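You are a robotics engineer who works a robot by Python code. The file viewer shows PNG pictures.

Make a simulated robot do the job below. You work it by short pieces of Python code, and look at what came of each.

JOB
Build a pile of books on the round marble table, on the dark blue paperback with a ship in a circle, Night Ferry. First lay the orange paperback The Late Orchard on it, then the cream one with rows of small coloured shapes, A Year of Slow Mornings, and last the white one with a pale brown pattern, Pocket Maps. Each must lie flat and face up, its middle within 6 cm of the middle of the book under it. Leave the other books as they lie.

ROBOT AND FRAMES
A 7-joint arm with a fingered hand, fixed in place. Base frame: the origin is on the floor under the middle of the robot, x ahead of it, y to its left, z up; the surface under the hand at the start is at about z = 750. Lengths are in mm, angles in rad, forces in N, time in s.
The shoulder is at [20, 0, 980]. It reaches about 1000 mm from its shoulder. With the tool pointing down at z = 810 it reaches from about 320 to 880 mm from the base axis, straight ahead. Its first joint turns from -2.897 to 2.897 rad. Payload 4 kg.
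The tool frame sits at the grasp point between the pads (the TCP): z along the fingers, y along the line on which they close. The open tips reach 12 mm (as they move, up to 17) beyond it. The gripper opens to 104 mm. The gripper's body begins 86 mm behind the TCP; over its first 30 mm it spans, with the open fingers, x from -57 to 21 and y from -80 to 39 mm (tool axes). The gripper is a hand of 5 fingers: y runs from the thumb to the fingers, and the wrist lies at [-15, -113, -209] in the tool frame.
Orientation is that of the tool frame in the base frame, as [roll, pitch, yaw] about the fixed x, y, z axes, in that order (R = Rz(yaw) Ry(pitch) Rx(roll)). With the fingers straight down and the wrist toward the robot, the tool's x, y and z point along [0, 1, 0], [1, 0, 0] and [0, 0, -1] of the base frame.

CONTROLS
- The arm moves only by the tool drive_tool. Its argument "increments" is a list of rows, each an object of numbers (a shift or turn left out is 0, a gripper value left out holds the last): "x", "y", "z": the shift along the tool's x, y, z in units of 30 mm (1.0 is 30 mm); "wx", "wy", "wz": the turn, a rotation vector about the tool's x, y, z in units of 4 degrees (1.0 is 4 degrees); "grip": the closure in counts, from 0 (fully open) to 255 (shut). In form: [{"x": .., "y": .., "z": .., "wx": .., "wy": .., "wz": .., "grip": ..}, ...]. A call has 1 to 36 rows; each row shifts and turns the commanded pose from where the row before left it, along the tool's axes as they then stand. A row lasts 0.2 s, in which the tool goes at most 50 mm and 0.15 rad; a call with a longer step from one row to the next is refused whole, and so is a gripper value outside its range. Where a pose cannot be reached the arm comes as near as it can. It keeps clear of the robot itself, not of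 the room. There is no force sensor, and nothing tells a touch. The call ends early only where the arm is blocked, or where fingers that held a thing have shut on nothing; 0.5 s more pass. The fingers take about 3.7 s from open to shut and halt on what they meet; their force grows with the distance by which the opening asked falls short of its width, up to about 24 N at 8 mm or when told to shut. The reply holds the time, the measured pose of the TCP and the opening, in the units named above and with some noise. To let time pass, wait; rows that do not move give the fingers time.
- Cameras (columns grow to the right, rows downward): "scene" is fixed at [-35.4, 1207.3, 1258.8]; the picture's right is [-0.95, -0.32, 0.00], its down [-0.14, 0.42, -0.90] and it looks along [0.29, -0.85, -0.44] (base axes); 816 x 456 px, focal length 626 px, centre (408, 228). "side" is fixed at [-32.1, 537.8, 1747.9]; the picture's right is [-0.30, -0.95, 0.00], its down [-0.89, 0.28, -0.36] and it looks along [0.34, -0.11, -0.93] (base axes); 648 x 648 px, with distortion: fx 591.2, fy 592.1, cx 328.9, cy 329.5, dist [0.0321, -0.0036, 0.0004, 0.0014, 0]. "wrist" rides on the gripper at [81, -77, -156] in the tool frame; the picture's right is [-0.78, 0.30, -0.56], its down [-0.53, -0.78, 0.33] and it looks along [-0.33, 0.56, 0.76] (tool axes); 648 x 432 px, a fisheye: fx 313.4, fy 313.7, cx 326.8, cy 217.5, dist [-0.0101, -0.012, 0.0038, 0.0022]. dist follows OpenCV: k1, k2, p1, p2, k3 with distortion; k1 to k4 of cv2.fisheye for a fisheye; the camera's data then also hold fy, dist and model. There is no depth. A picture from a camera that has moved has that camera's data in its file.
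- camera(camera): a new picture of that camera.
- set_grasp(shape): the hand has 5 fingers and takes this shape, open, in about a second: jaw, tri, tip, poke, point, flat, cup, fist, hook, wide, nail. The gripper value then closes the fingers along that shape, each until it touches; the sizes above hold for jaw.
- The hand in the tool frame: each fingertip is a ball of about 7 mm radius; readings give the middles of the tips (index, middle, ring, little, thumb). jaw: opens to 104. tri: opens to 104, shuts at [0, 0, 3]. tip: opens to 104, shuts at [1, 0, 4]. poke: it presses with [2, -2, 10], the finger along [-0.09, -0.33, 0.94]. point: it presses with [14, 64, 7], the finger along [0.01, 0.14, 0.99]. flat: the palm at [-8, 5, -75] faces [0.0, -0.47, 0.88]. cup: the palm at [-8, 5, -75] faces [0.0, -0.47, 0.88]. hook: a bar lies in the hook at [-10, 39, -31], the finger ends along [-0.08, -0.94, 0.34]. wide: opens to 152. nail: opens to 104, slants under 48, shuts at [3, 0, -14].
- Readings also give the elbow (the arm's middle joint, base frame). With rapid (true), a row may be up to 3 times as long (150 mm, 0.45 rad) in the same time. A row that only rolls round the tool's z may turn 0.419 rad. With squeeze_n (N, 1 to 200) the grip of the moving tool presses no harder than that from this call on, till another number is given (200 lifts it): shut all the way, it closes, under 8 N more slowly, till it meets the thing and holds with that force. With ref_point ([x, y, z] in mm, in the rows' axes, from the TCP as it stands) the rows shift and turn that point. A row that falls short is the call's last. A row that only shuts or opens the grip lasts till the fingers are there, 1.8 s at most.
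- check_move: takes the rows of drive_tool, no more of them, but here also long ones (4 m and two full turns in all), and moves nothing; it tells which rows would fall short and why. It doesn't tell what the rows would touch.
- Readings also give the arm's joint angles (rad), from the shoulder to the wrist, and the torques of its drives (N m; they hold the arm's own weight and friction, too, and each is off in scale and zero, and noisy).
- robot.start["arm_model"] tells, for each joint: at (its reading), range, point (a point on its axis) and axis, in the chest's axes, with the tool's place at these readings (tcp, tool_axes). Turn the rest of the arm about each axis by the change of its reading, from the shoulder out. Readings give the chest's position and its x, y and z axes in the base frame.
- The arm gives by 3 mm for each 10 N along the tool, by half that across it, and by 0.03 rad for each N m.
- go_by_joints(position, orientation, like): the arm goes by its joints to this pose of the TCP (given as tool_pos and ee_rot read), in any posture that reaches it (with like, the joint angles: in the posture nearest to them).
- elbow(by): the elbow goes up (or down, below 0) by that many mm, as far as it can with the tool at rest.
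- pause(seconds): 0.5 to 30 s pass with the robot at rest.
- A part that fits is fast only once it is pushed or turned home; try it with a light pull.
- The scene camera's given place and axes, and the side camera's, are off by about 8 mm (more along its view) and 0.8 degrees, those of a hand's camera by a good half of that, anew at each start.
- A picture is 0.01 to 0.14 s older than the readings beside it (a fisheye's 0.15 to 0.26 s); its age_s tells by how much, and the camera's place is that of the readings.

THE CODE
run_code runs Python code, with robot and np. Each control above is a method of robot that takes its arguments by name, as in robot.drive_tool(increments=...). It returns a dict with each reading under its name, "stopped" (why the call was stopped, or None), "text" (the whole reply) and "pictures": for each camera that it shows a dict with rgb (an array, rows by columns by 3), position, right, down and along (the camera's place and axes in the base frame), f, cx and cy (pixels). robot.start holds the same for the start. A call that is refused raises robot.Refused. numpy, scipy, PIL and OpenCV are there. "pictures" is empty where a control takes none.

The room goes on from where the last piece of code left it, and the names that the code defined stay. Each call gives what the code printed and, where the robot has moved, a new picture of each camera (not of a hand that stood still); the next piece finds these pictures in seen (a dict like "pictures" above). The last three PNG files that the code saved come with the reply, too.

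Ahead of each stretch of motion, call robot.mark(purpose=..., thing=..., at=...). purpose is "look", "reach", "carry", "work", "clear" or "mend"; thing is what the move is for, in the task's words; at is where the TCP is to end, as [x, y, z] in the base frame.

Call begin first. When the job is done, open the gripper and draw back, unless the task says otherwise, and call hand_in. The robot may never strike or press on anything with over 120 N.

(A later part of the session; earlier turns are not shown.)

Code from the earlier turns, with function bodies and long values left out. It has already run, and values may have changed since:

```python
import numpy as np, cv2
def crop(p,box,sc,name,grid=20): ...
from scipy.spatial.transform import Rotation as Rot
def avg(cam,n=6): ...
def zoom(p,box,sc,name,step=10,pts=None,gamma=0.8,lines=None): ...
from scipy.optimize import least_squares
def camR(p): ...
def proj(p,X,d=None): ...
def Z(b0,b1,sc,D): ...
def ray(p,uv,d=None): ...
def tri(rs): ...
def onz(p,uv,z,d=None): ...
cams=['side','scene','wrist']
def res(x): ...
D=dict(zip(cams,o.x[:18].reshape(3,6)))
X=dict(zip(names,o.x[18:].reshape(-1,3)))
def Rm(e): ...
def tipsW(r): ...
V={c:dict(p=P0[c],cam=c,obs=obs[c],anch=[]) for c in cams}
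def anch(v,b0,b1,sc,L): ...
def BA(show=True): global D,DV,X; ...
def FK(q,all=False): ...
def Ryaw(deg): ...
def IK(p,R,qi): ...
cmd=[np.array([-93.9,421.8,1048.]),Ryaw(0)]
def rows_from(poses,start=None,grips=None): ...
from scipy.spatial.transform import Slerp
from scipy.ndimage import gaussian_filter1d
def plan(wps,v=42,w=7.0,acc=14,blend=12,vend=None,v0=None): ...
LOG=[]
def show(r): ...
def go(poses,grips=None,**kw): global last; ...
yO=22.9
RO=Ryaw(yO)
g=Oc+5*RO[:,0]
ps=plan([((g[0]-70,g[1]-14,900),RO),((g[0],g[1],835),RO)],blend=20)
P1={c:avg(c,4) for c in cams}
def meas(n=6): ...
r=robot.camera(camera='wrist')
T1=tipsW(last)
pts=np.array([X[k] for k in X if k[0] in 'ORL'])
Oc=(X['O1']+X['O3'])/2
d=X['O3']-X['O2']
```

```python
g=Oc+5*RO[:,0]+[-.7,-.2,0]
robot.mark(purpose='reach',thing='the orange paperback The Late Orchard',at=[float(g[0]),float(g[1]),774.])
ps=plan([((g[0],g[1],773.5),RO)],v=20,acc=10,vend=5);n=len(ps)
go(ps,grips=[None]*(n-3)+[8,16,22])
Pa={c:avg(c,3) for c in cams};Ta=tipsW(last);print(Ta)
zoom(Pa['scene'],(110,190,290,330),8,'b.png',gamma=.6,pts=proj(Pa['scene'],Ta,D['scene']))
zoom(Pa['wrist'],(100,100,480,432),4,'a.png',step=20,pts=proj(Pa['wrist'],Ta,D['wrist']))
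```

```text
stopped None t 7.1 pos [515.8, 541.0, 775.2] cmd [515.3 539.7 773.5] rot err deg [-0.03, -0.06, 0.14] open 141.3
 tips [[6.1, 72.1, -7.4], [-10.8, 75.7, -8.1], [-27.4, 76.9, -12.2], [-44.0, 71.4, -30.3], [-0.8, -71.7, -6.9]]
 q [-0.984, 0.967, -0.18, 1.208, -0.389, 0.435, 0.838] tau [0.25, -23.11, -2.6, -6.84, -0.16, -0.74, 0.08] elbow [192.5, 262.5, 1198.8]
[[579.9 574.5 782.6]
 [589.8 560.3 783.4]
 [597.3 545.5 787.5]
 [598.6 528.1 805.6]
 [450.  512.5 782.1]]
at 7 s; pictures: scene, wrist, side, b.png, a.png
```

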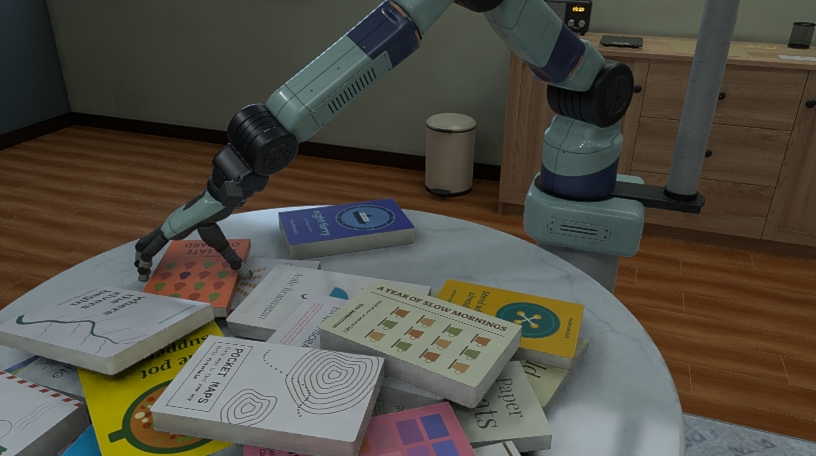

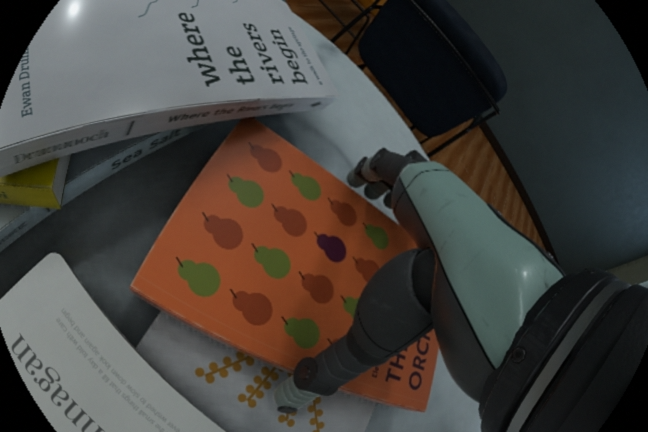

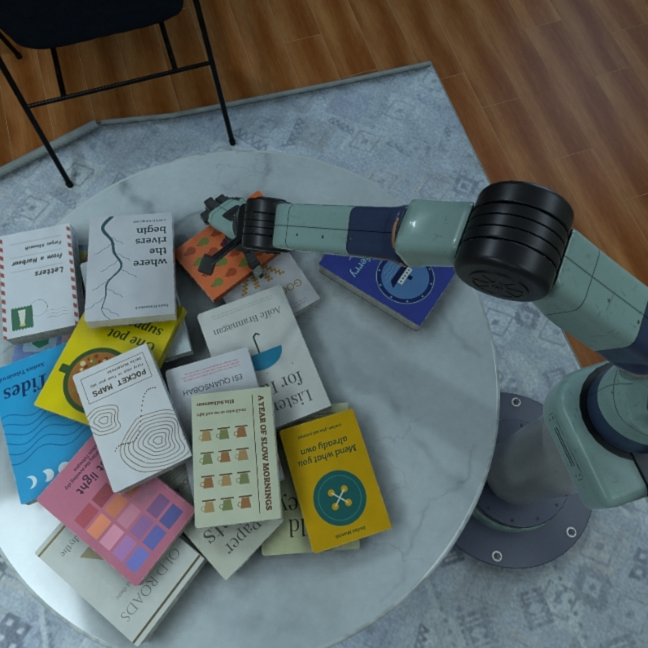

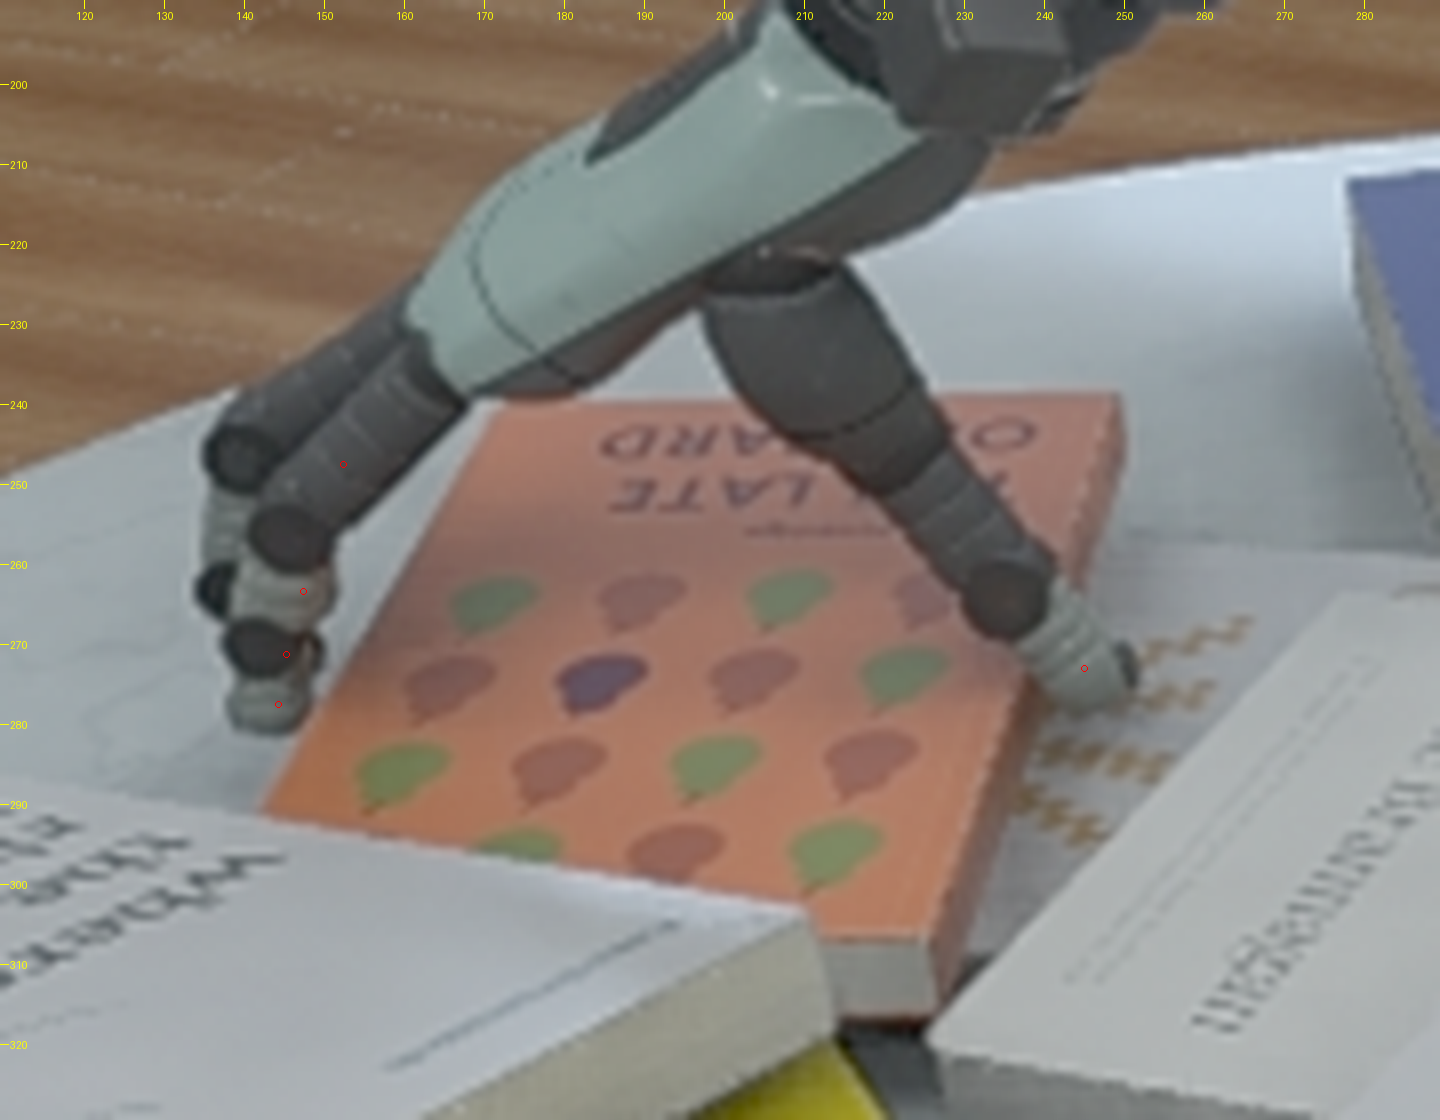

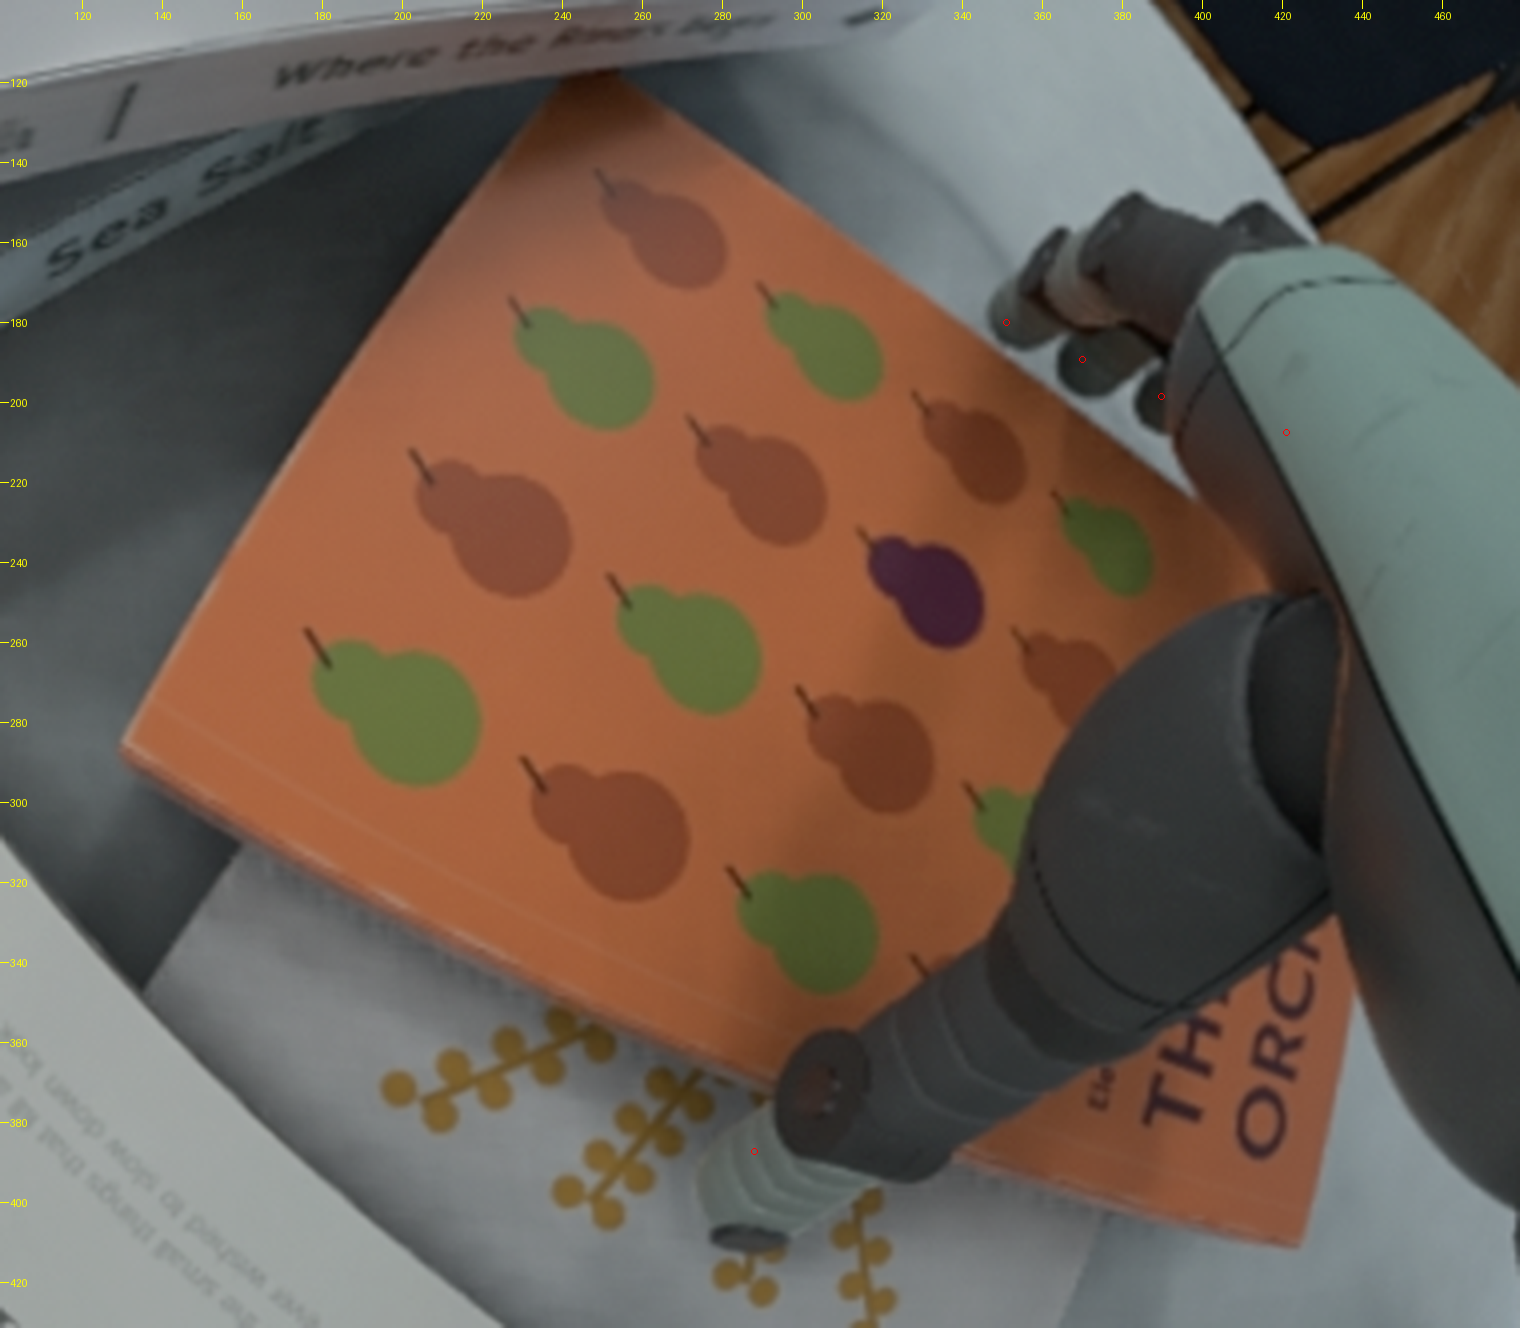

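```python
go([tuple(cmd)],grips=[255],squeeze_n=20)
Pa={c:avg(c,3) for c in cams};Ta=tipsW(last);print(Ta)
zoom(Pa['scene'],(110,190,290,330),8,'b.png',gamma=.6,pts=proj(Pa['scene'],Ta,D['scene']))
zoom(Pa['wrist'],(100,100,480,432),4,'a.png',step=20,pts=proj(Pa['wrist'],Ta,D['wrist']))
```

```text
stopped None t 9.2 pos [516.9, 540.2, 778.8] cmd [515.3 539.7 773.5] rot err deg [0.09, 0.11, 0.03] open 118.5
 tips [[6.6, 64.8, -1.7], [-11.6, 64.7, 2.2], [-27.9, 65.2, -1.8], [-42.7, 55.4, -19.1], [0.8, -69.4, -3.6]]
 q [-0.979, 0.965, -0.175, 1.208, -0.389, 0.436, 0.831] tau [-0.79, -21.77, -2.07, -6.16, -0.1, -0.76, 0.18] elbow [194.0, 256.5, 1193.7]
[[574.  571.5 780.4]
 [581.  554.7 776.5]
 [587.8 539.8 780.4]
 [584.6 522.4 797.7]
 [452.7 514.  782.5]]
at 9 s; pictures: scene, wrist, side, b.png, a.png
```

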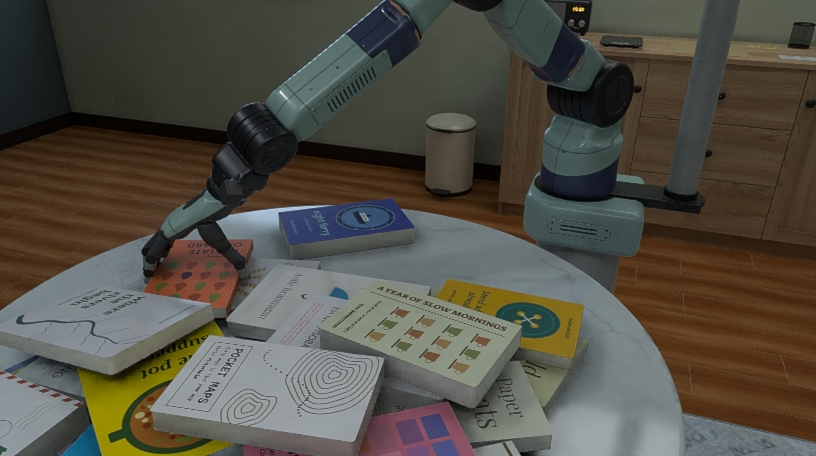

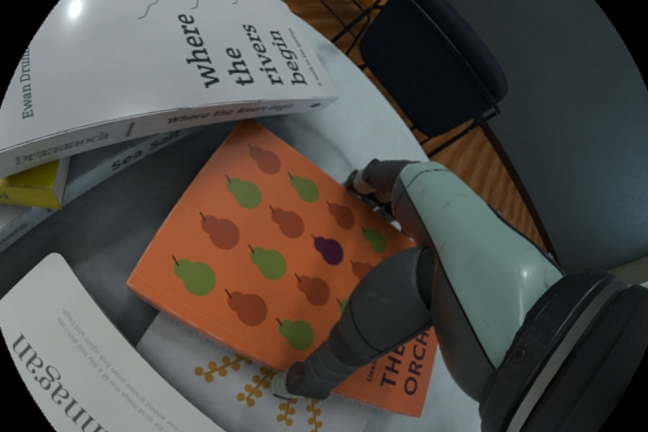

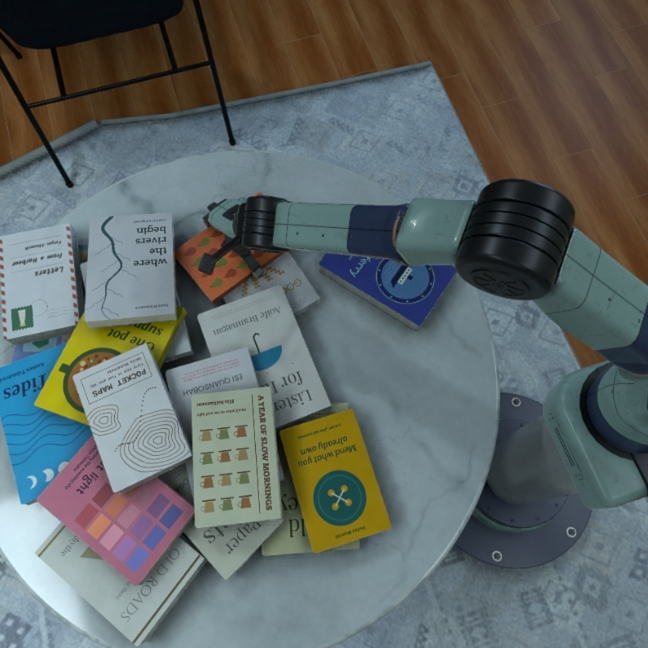

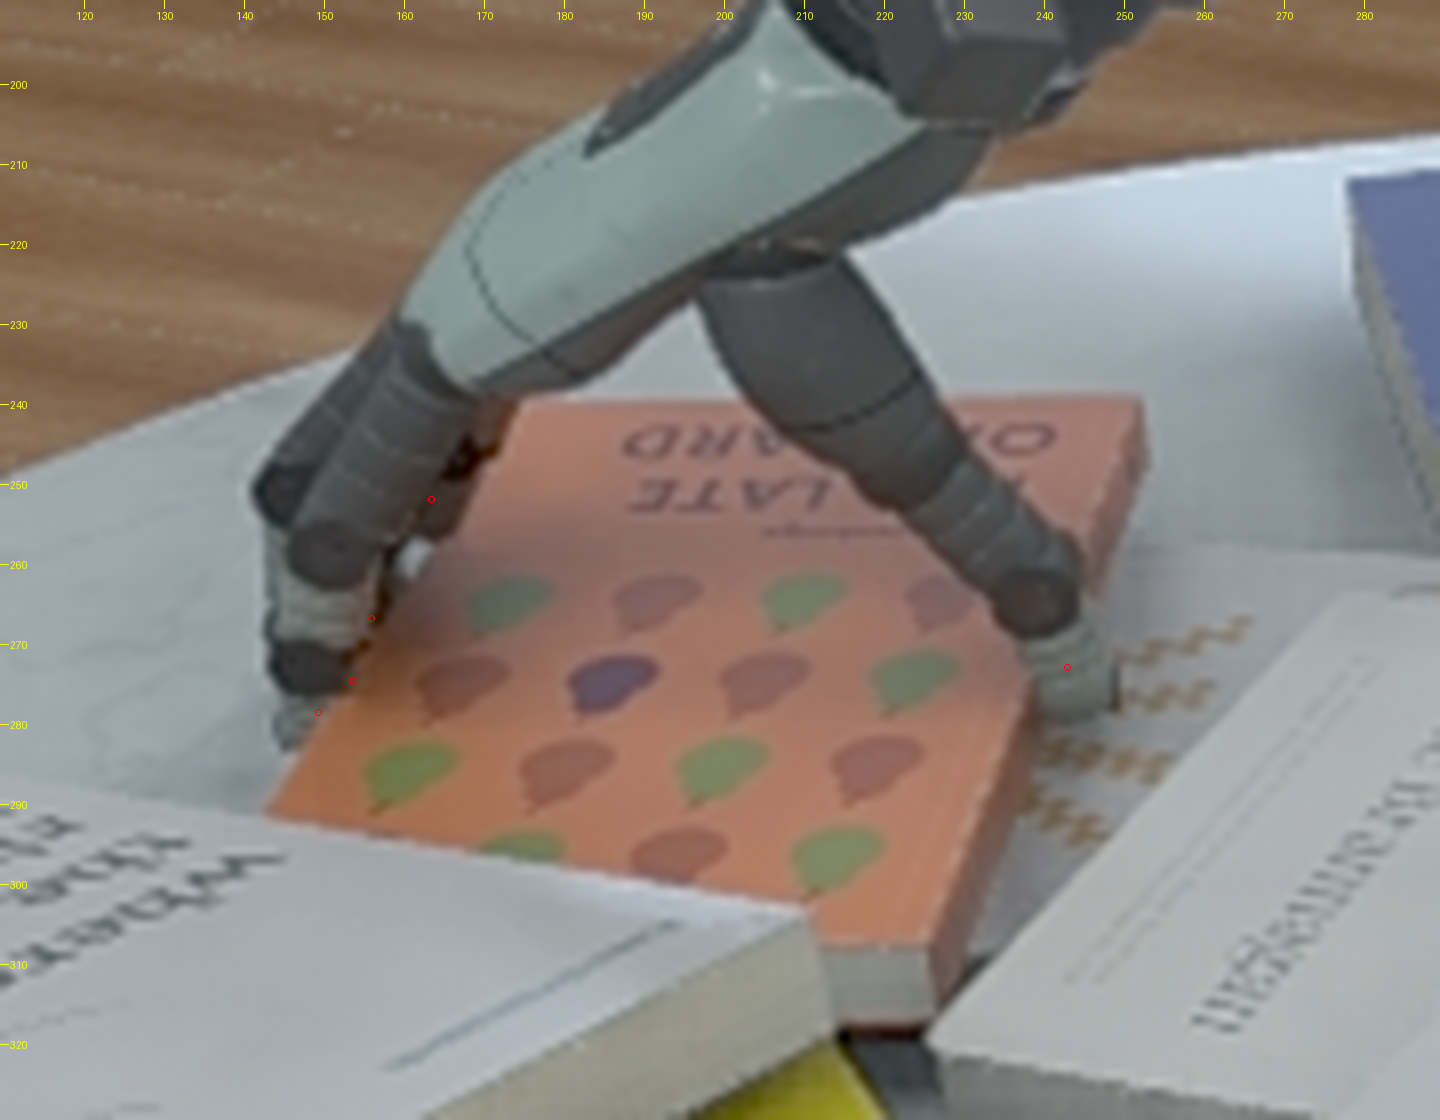

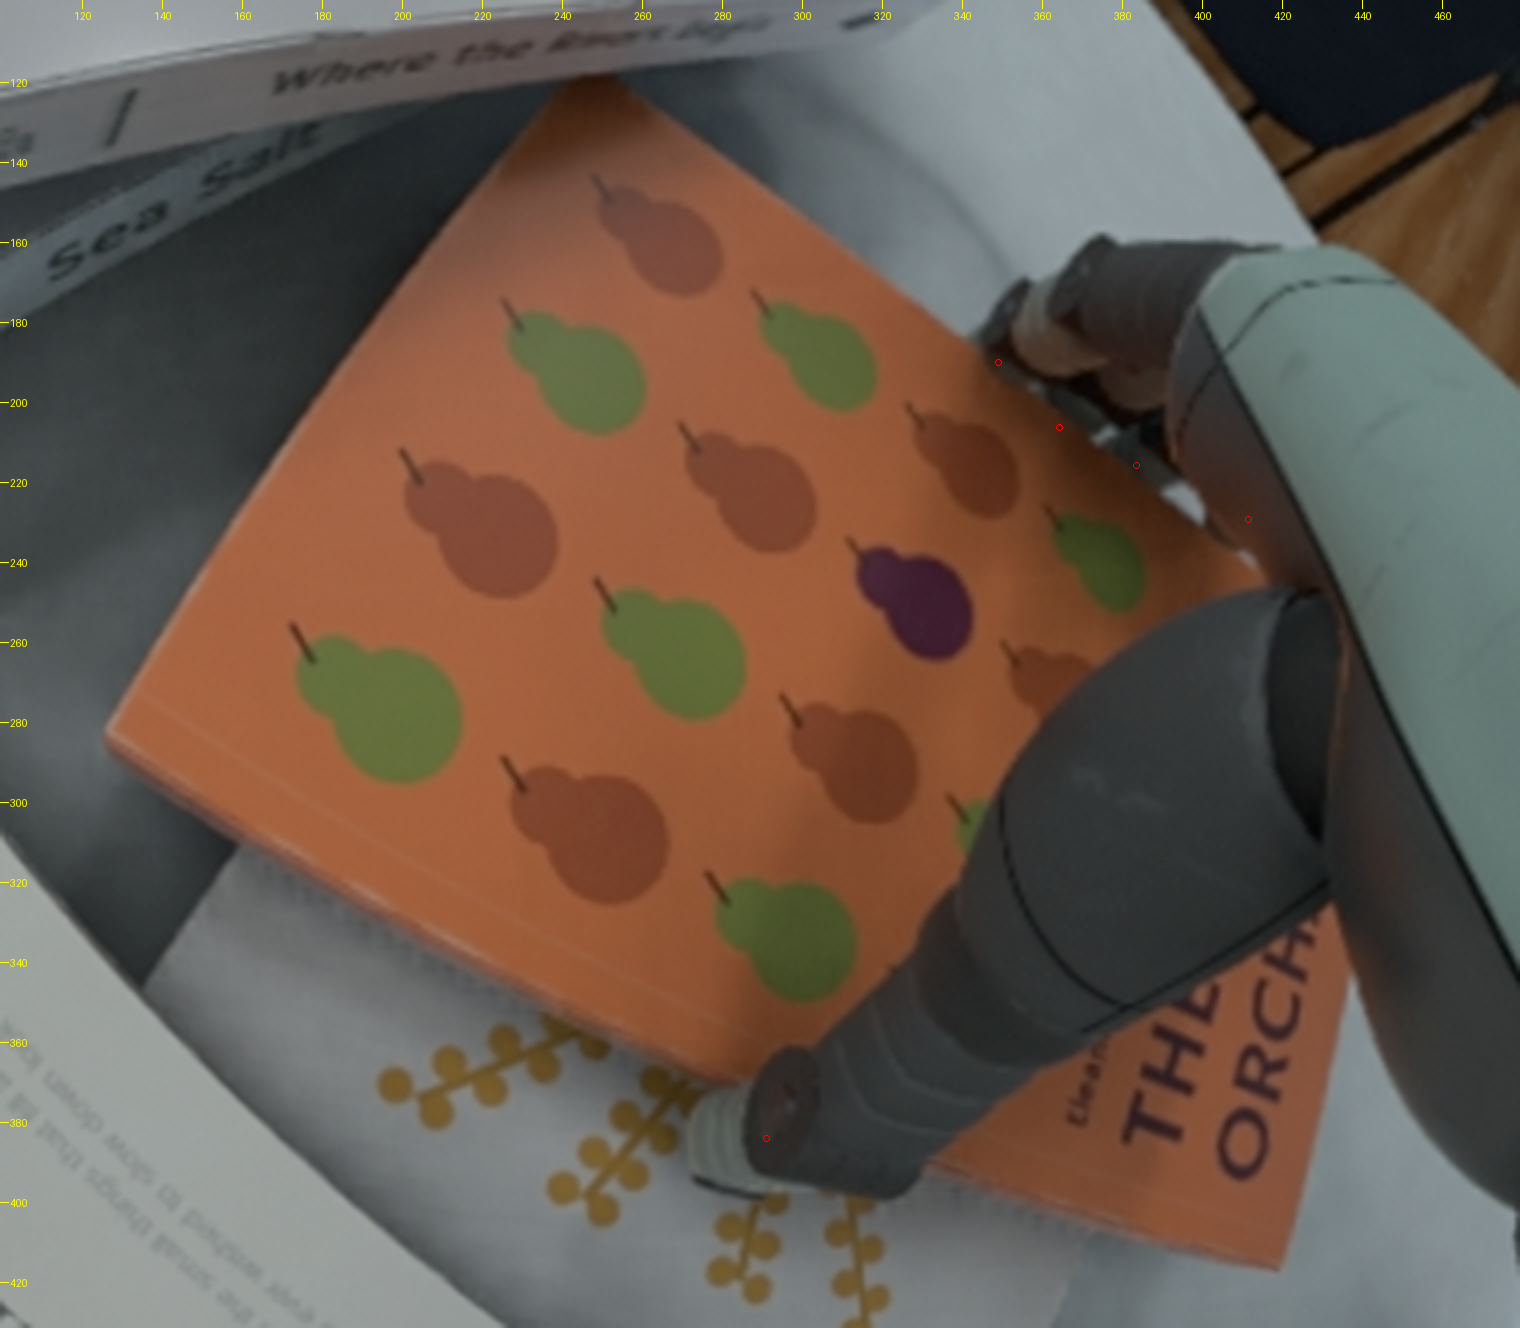

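```python
Bc=np.mean([X['B%d'%i] for i in(1,2,3,4)],0);d=X['B1']-X['B2']+X['B4']-X['B3'];yB=np.degrees(np.arctan2(d[1],d[0]))+90;print(Bc,yB)
Pg=Pa;rg=last
robot.mark(purpose='carry',thing='the orange paperback The Late Orchard',at=[float(Bc[0]),float(Bc[1]),788.])
c=cmd[0].copy()
ps=[(c+d,RO) for d in np.array([(0,0,3),(0,-2,5),(0,-6,5.5),(0,-11,6),(0,-17,7),(-1,-24,11),(-3,-31,19),(-5,-37,30),(-7,-41,40),(-8,-43,45)])]
go(ps)
Pa={c:avg(c,3) for c in cams};Ta=tipsW(last);print(Ta)
zoom(Pa['scene'],(0,150,330,390),5,'b.png',gamma=.6)
```

```text
[390.7 285.6 779.1] 127.719836085727
stopped None t 11.7 pos [508.2, 497.1, 819.1] cmd [507.3 496.7 818.5] rot err deg [-0.09, -0.06, 0.26] open 115.3
 tips [[5.4, 64.7, -1.8], [-11.5, 64.2, 2.7], [-27.4, 64.5, -2.7], [-42.7, 55.4, -19.1], [-0.9, -71.7, -4.3]]
 q [-0.955, 0.81, -0.175, 1.372, -0.393, 0.414, 0.792] tau [0.05, -23.16, -2.25, -8.05, -0.12, -0.94, 0.11] elbow [179.6, 226.9, 1240.3]
[[565.8 527.  821. ]
 [571.9 511.2 816.5]
 [578.3 496.6 821.9]
 [575.7 479.  838.3]
 [442.4 468.7 823.3]]
at 12 s; pictures: scene, wrist, side, b.png
```

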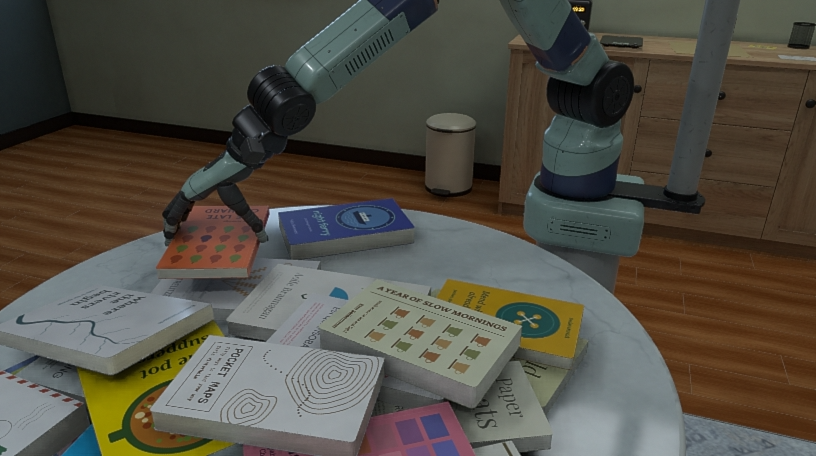

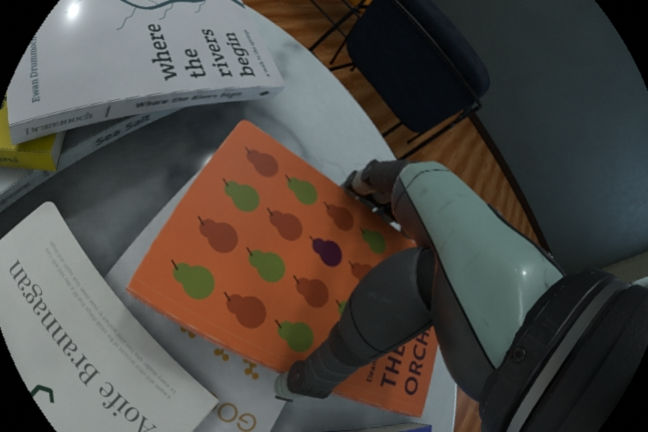

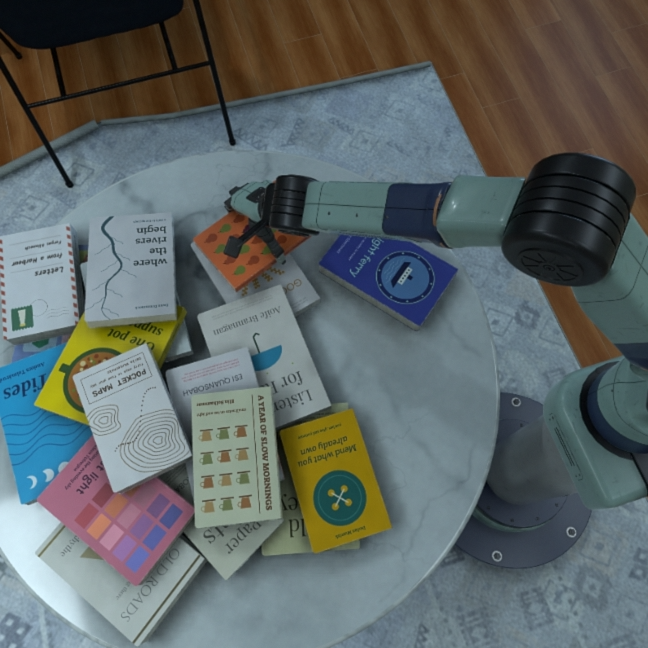

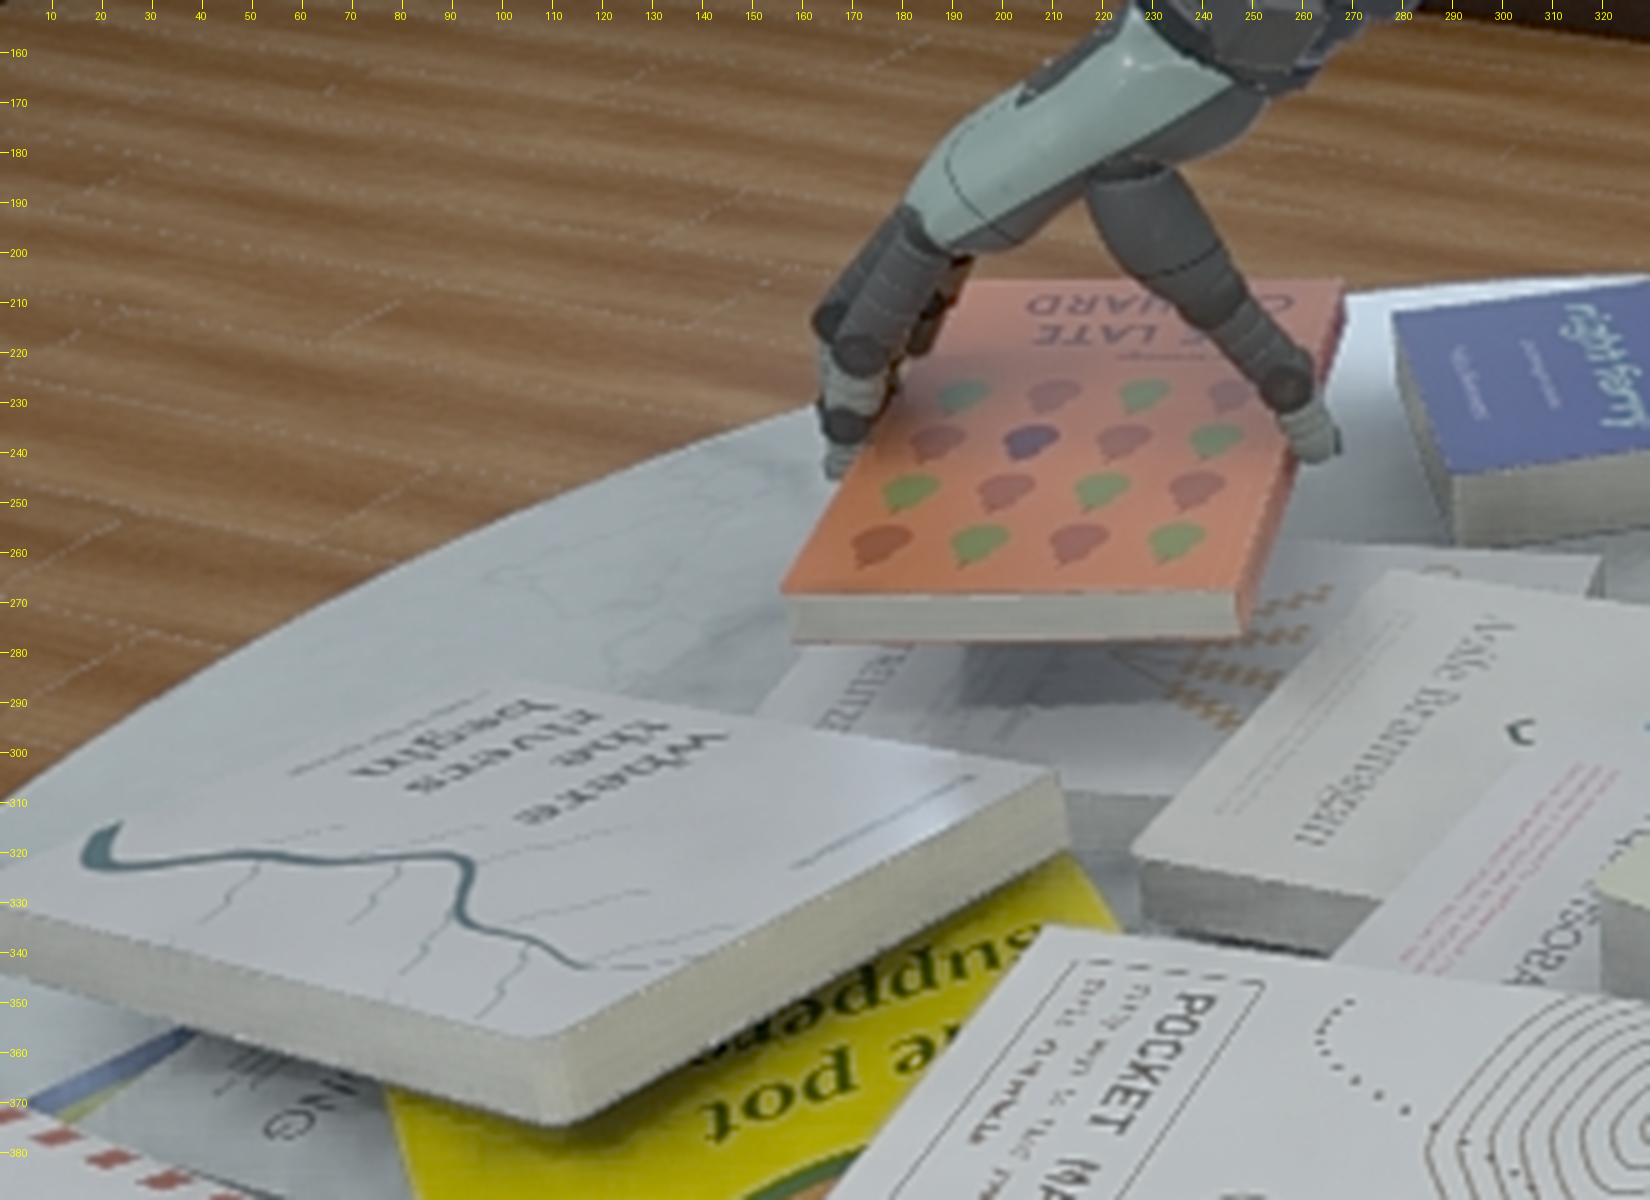

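```python
def fitpose(views,ctr,init):
    def f(x):
        R=Rot.from_rotvec(x[3:]).as_matrix();r=[]
        for p,c,o in views:
            ks=[k for k in o if k in XM];r.append((proj(p,(np.array([XM[k] for k in ks])-ctr)@R.T+x[:3],D[c])-np.array([o[k] for k in ks])).ravel())
        return np.concatenate(r)
    o=least_squares(f,init,loss='soft_l1',x_scale='jac');print('rms',np.sqrt(np.mean(o.fun**2)).round(2));return o.x[:3],Rot.from_rotvec(o.x[3:]).as_matrix()
XM=dict(X);XM['O4']=X['O1']+X['O3']-X['O2']
t,R=fitpose([(Pa['scene'],'scene',Z(0,150,5,dict(O2=(1344,278),O3=(1237,592),O4=(777,592),Op=(1033,440),Og1=(964,394),Og2=(1145,394),Og3=(1217,438),Og4=(1177,541),Og5=(912,490)))),(Pa['wrist'],'wrist',dict(O3=(128,289.5),O2=(420,417),Op=(327,251),Og4=(194,280),Og5=(302,190),Og1=(374,240),Og3=(295,335)))],Oc,np.r_[505,490,828,0,0,0])
Rt=Rm(last['ee_rot']);off=Rt.T@(t-last['tool_pos']);print(t,np.degrees(Rot.from_matrix(R).as_rotvec()),off)
RP=Ryaw(yB-np.degrees(Rot.from_matrix(R).as_rotvec()[2]));gp=Bc-RP@off;print(gp)
ps=plan([((gp[0]+12,gp[1]+20,830),Ryaw(yB-4)),((gp[0],gp[1],803),RP)],v=25,w=7,acc=7,blend=8);print(len(ps))
print(robot.check_move(increments=rows_from(ps))['text'])
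```

```text
rms 0.5
[507.  489.2 826.6] [-0.8 -1.5 -0.8] [-6.9 -4.2 -7.5]
[382.8 284.6 771.6]
20
every row is in reach
fingertips at the last pose, as now bent (base frame): [[338.0, 332.0, 806.0], [352.0, 342.0, 802.0], [364.0, 352.0, 807.0], [382.0, 355.0, 824.0], [427.0, 229.0, 809.0]]
at 12 s; pictures: scene, wrist, side
```

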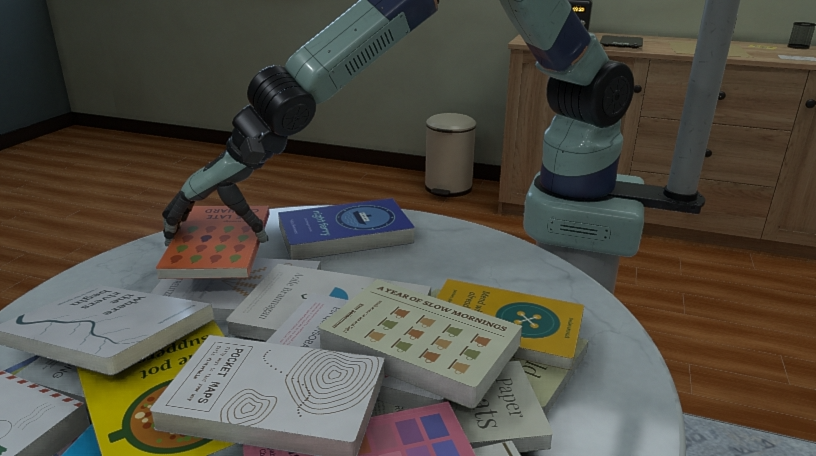

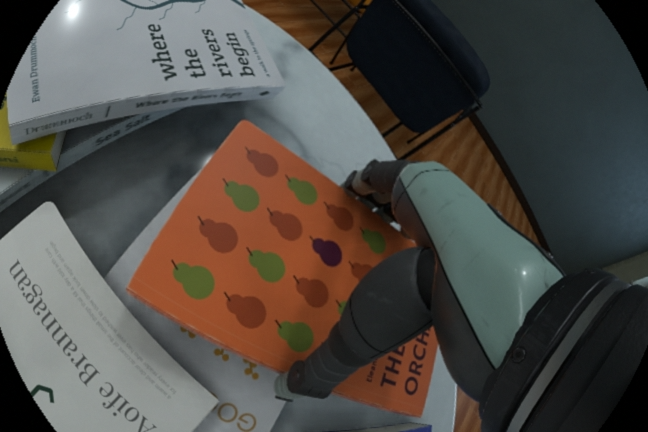

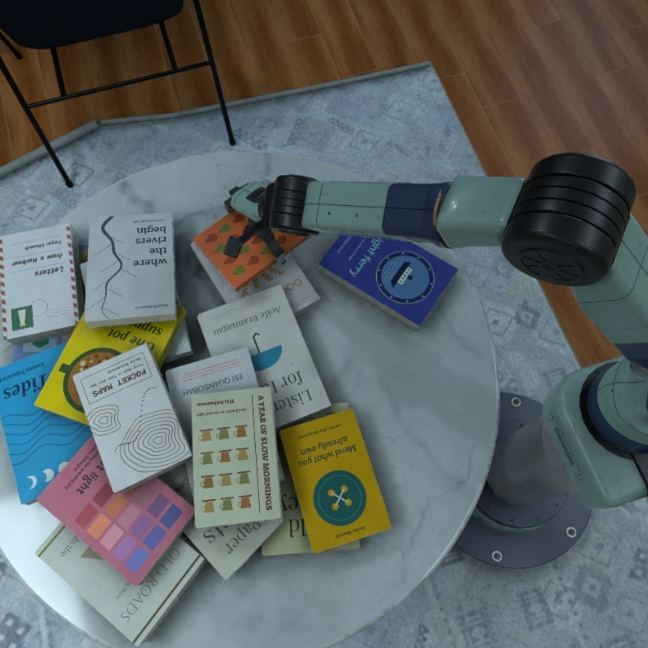

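```python
robot.mark(purpose='carry',thing='the orange paperback The Late Orchard',at=[float(gp[0]),float(gp[1]),788.])
ps=plan([((gp[0]+3,gp[1]+5,828),RP),((gp[0]-.5,gp[1]-.3,788.3),RP)],v=25,w=7,acc=7,blend=8,vend=2.5);print(len(ps))
go(ps)
Pa={c:avg(c,3) for c in cams};Ta=tipsW(last);print(Ta)
zoom(Pa['scene'],(250,130,450,280),7,'b.png',gamma=.6)
```

```text
24
stopped None t 16.8 pos [382.6, 283.6, 791.6] cmd [382.3 284.3 788.3] rot err deg [0.03, 0.0, 0.21] open 113.5
 tips [[6.1, 64.6, -1.2], [-11.4, 62.3, 3.1], [-26.5, 62.1, -1.7], [-42.7, 55.4, -19.1], [0.8, -70.9, -3.9]]
 q [0.389, 1.178, 1.272, 1.742, -0.545, 0.967, -1.325] tau [-0.03, -16.54, 8.08, -1.72, 1.01, -0.5, 0.12] elbow [346.3, -131.3, 1123.6]
[[337.8 330.5 792.8]
 [352.9 339.6 788.5]
 [364.9 348.8 793.3]
 [381.8 353.5 810.7]
 [425.9 227.5 795.5]]
at 17 s; pictures: scene, wrist, side, b.png
```

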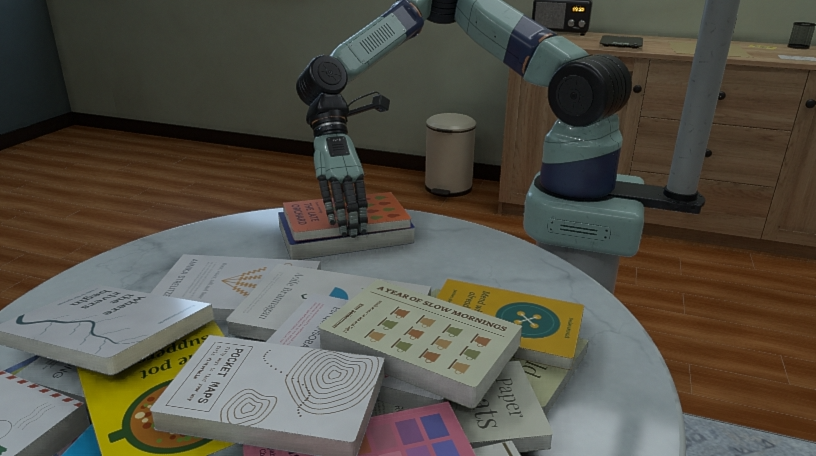

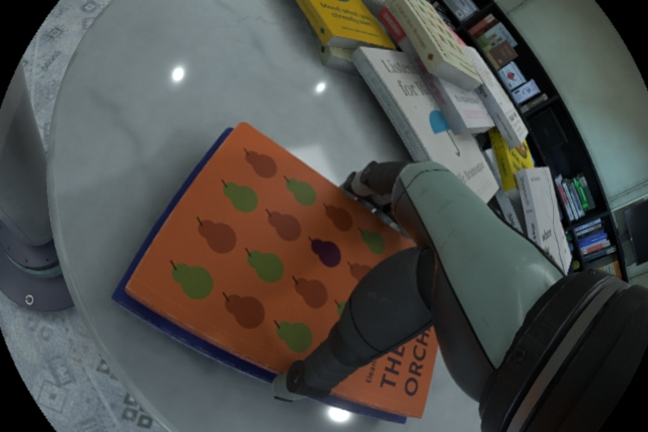

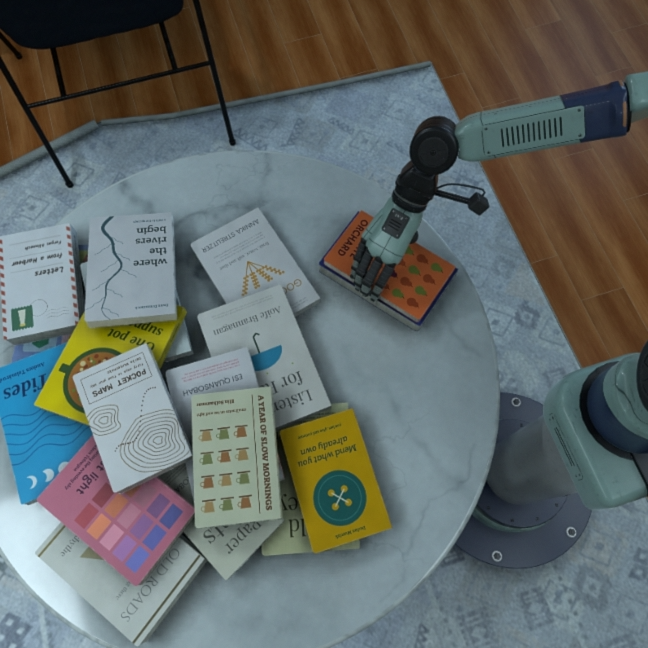

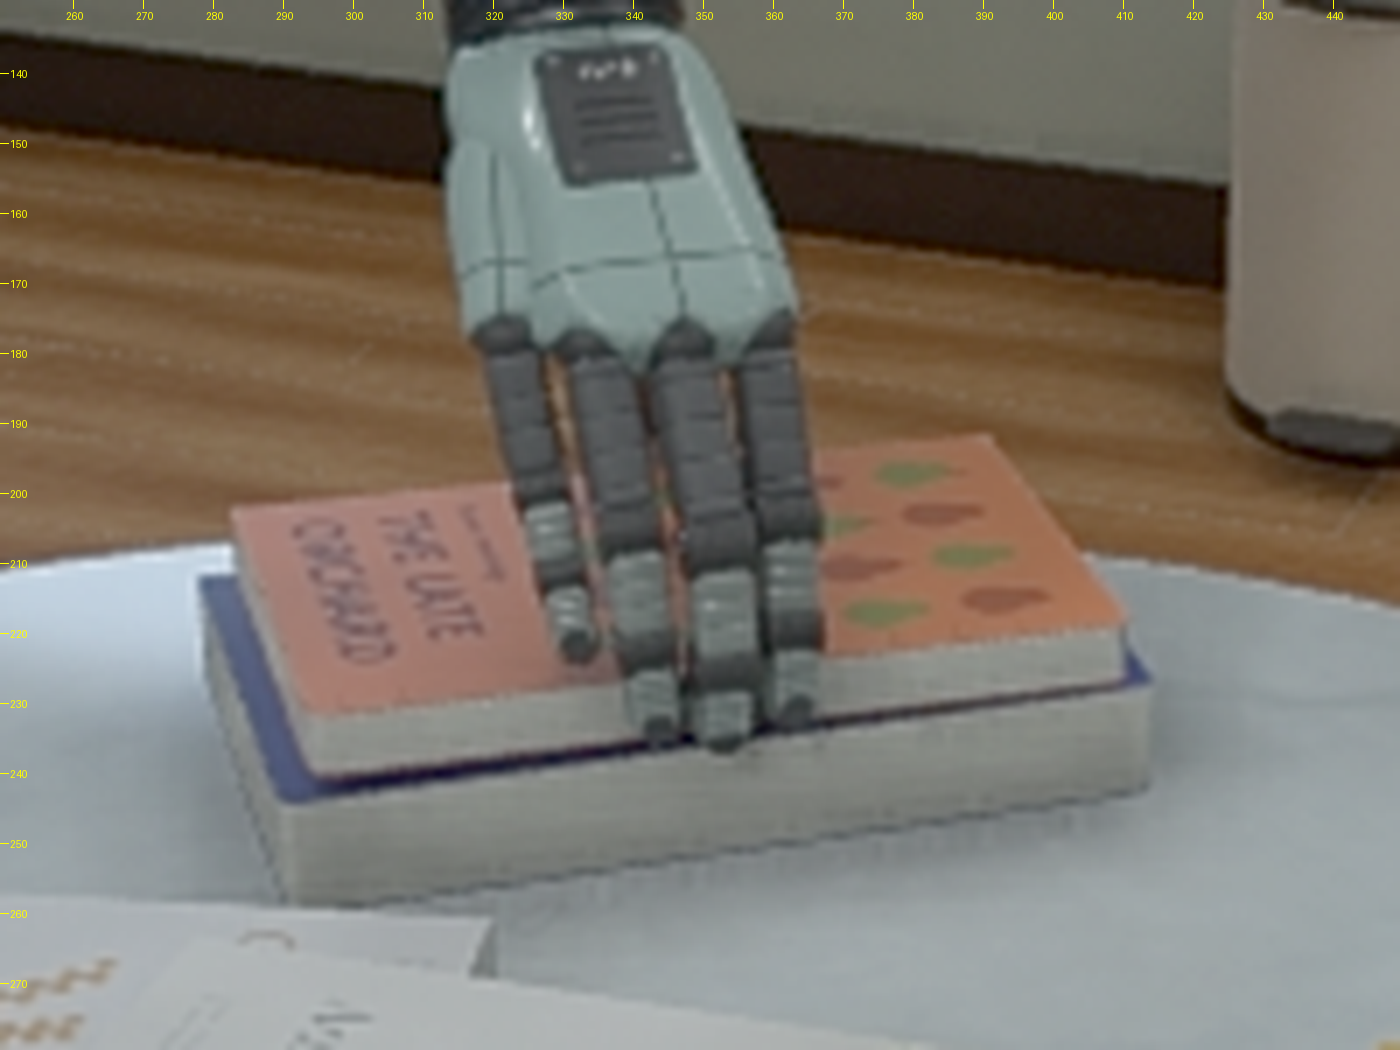

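```python
Cc=np.mean([X['C%d'%i] for i in(1,2,3,4)],0);d=X['C1']-X['C2']+X['C4']-X['C3'];yC=np.degrees(np.arctan2(d[1],d[0]))+90;RC=Ryaw(yC);print(Cc,yC)
phi=15;RG=Ryaw(yC+phi)
gC=Cc+15.5*RG[:,0]-.5*RG[:,1]
eM=(X['M3']-X['M2']);eM[2]=0;eM/=np.linalg.norm(eM);nM=np.array([-eM[1],eM[0],0])
for nm,tp in dict(io=(6.5,82,0),ro=(-28.5,84,0),rc=(-27.5,63,0),to=(0,-84,0)).items():
    w=gC+RG@tp;print(nm,RC.T@(w-Cc),round((w-X['M2'])@nM,1))
robot.mark(purpose='clear',thing='the orange paperback The Late Orchard',at=[float(cmd[0][0]),float(cmd[0][1]),830.])
go([tuple(cmd)],grips=[0])
robot.mark(purpose='reach',thing='the cream book A Year of Slow Mornings',at=[float(gC[0]),float(gC[1]),826.])
c=cmd[0].copy()
ps=plan([((c[0],c[1],845),cmd[1]),((c[0]-70,c[1]+100,890),Ryaw(118)),((gC[0]+15,gC[1]-22,893),RG),((gC[0],gC[1],862),RG)],blend=12);print(len(ps))
go(ps)
P2={c:avg(c,4) for c in cams};T2=tipsW(last);print(T2)
pts=np.array([X[k] for k in X if k[0] in 'CM'])
zoom(P2['wrist'],(60,40,520,432),4,'a.png',step=20,pts=proj(P2['wrist'],np.r_[pts,T2],D['wrist']))
zoom(P2['scene'],(270,180,540,420),6,'b.png',gamma=.6,pts=proj(P2['scene'],T2,D['scene']))
zoom(P2['side'],(130,370,330,540),6,'c.png',gamma=.6,pts=proj(P2['side'],T2,D['side']))
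```

```text
[140.2 631.  838.3] 78.40329837701401
io [42.3 73.   0. ] 43.1
ro [ 9.1 84.   0. ] 8.0
rc [ 4.6 63.5  0. ] 10.9
to [ -6.9 -85.6   0. ] 51.3
stopped None t 18.2 pos [382.6, 283.5, 791.6] cmd [382.3 284.3 788.3] rot err deg [0.03, 0.0, 0.21] open 151.8
 tips [[5.8, 82.4, -14.8], [-10.7, 82.6, -13.2], [-27.8, 83.8, -16.9], [-46.4, 79.2, -38.1], [-0.1, -83.7, -15.9]]
 q [0.389, 1.178, 1.272, 1.742, -0.545, 0.967, -1.325] tau [-0.45, -16.15, 7.3, -1.88, 0.82, -0.41, 0.13] elbow [346.3, -131.3, 1123.6]
15
stopped None t 21.7 pos [126.4, 629.2, 863.9] cmd [124.8 629.6 862. ] rot err deg [0.21, -0.0, -0.35] open 151.7
 tips [[5.8, 82.4, -14.8], [-10.7, 82.6, -13.2], [-27.8, 83.8, -16.9], [-46.4, 79.2, -38.1], [0.8, -84.1, -15.1]]
 q [-0.874, 0.717, 0.661, 1.555, -0.538, 0.398, 0.072] tau [-0.44, -17.75, 3.01, -6.25, 0.01, -1.17, 0.18] elbow [179.7, 191.0, 1267.7]
[[115.2 711.1 878.4]
 [131.7 712.4 876.8]
 [148.6 714.7 880.5]
 [167.5 711.4 901.7]
 [131.1 545.3 879.3]]
at 22 s; pictures: scene, wrist, side, a.png, b.png, c.png
```

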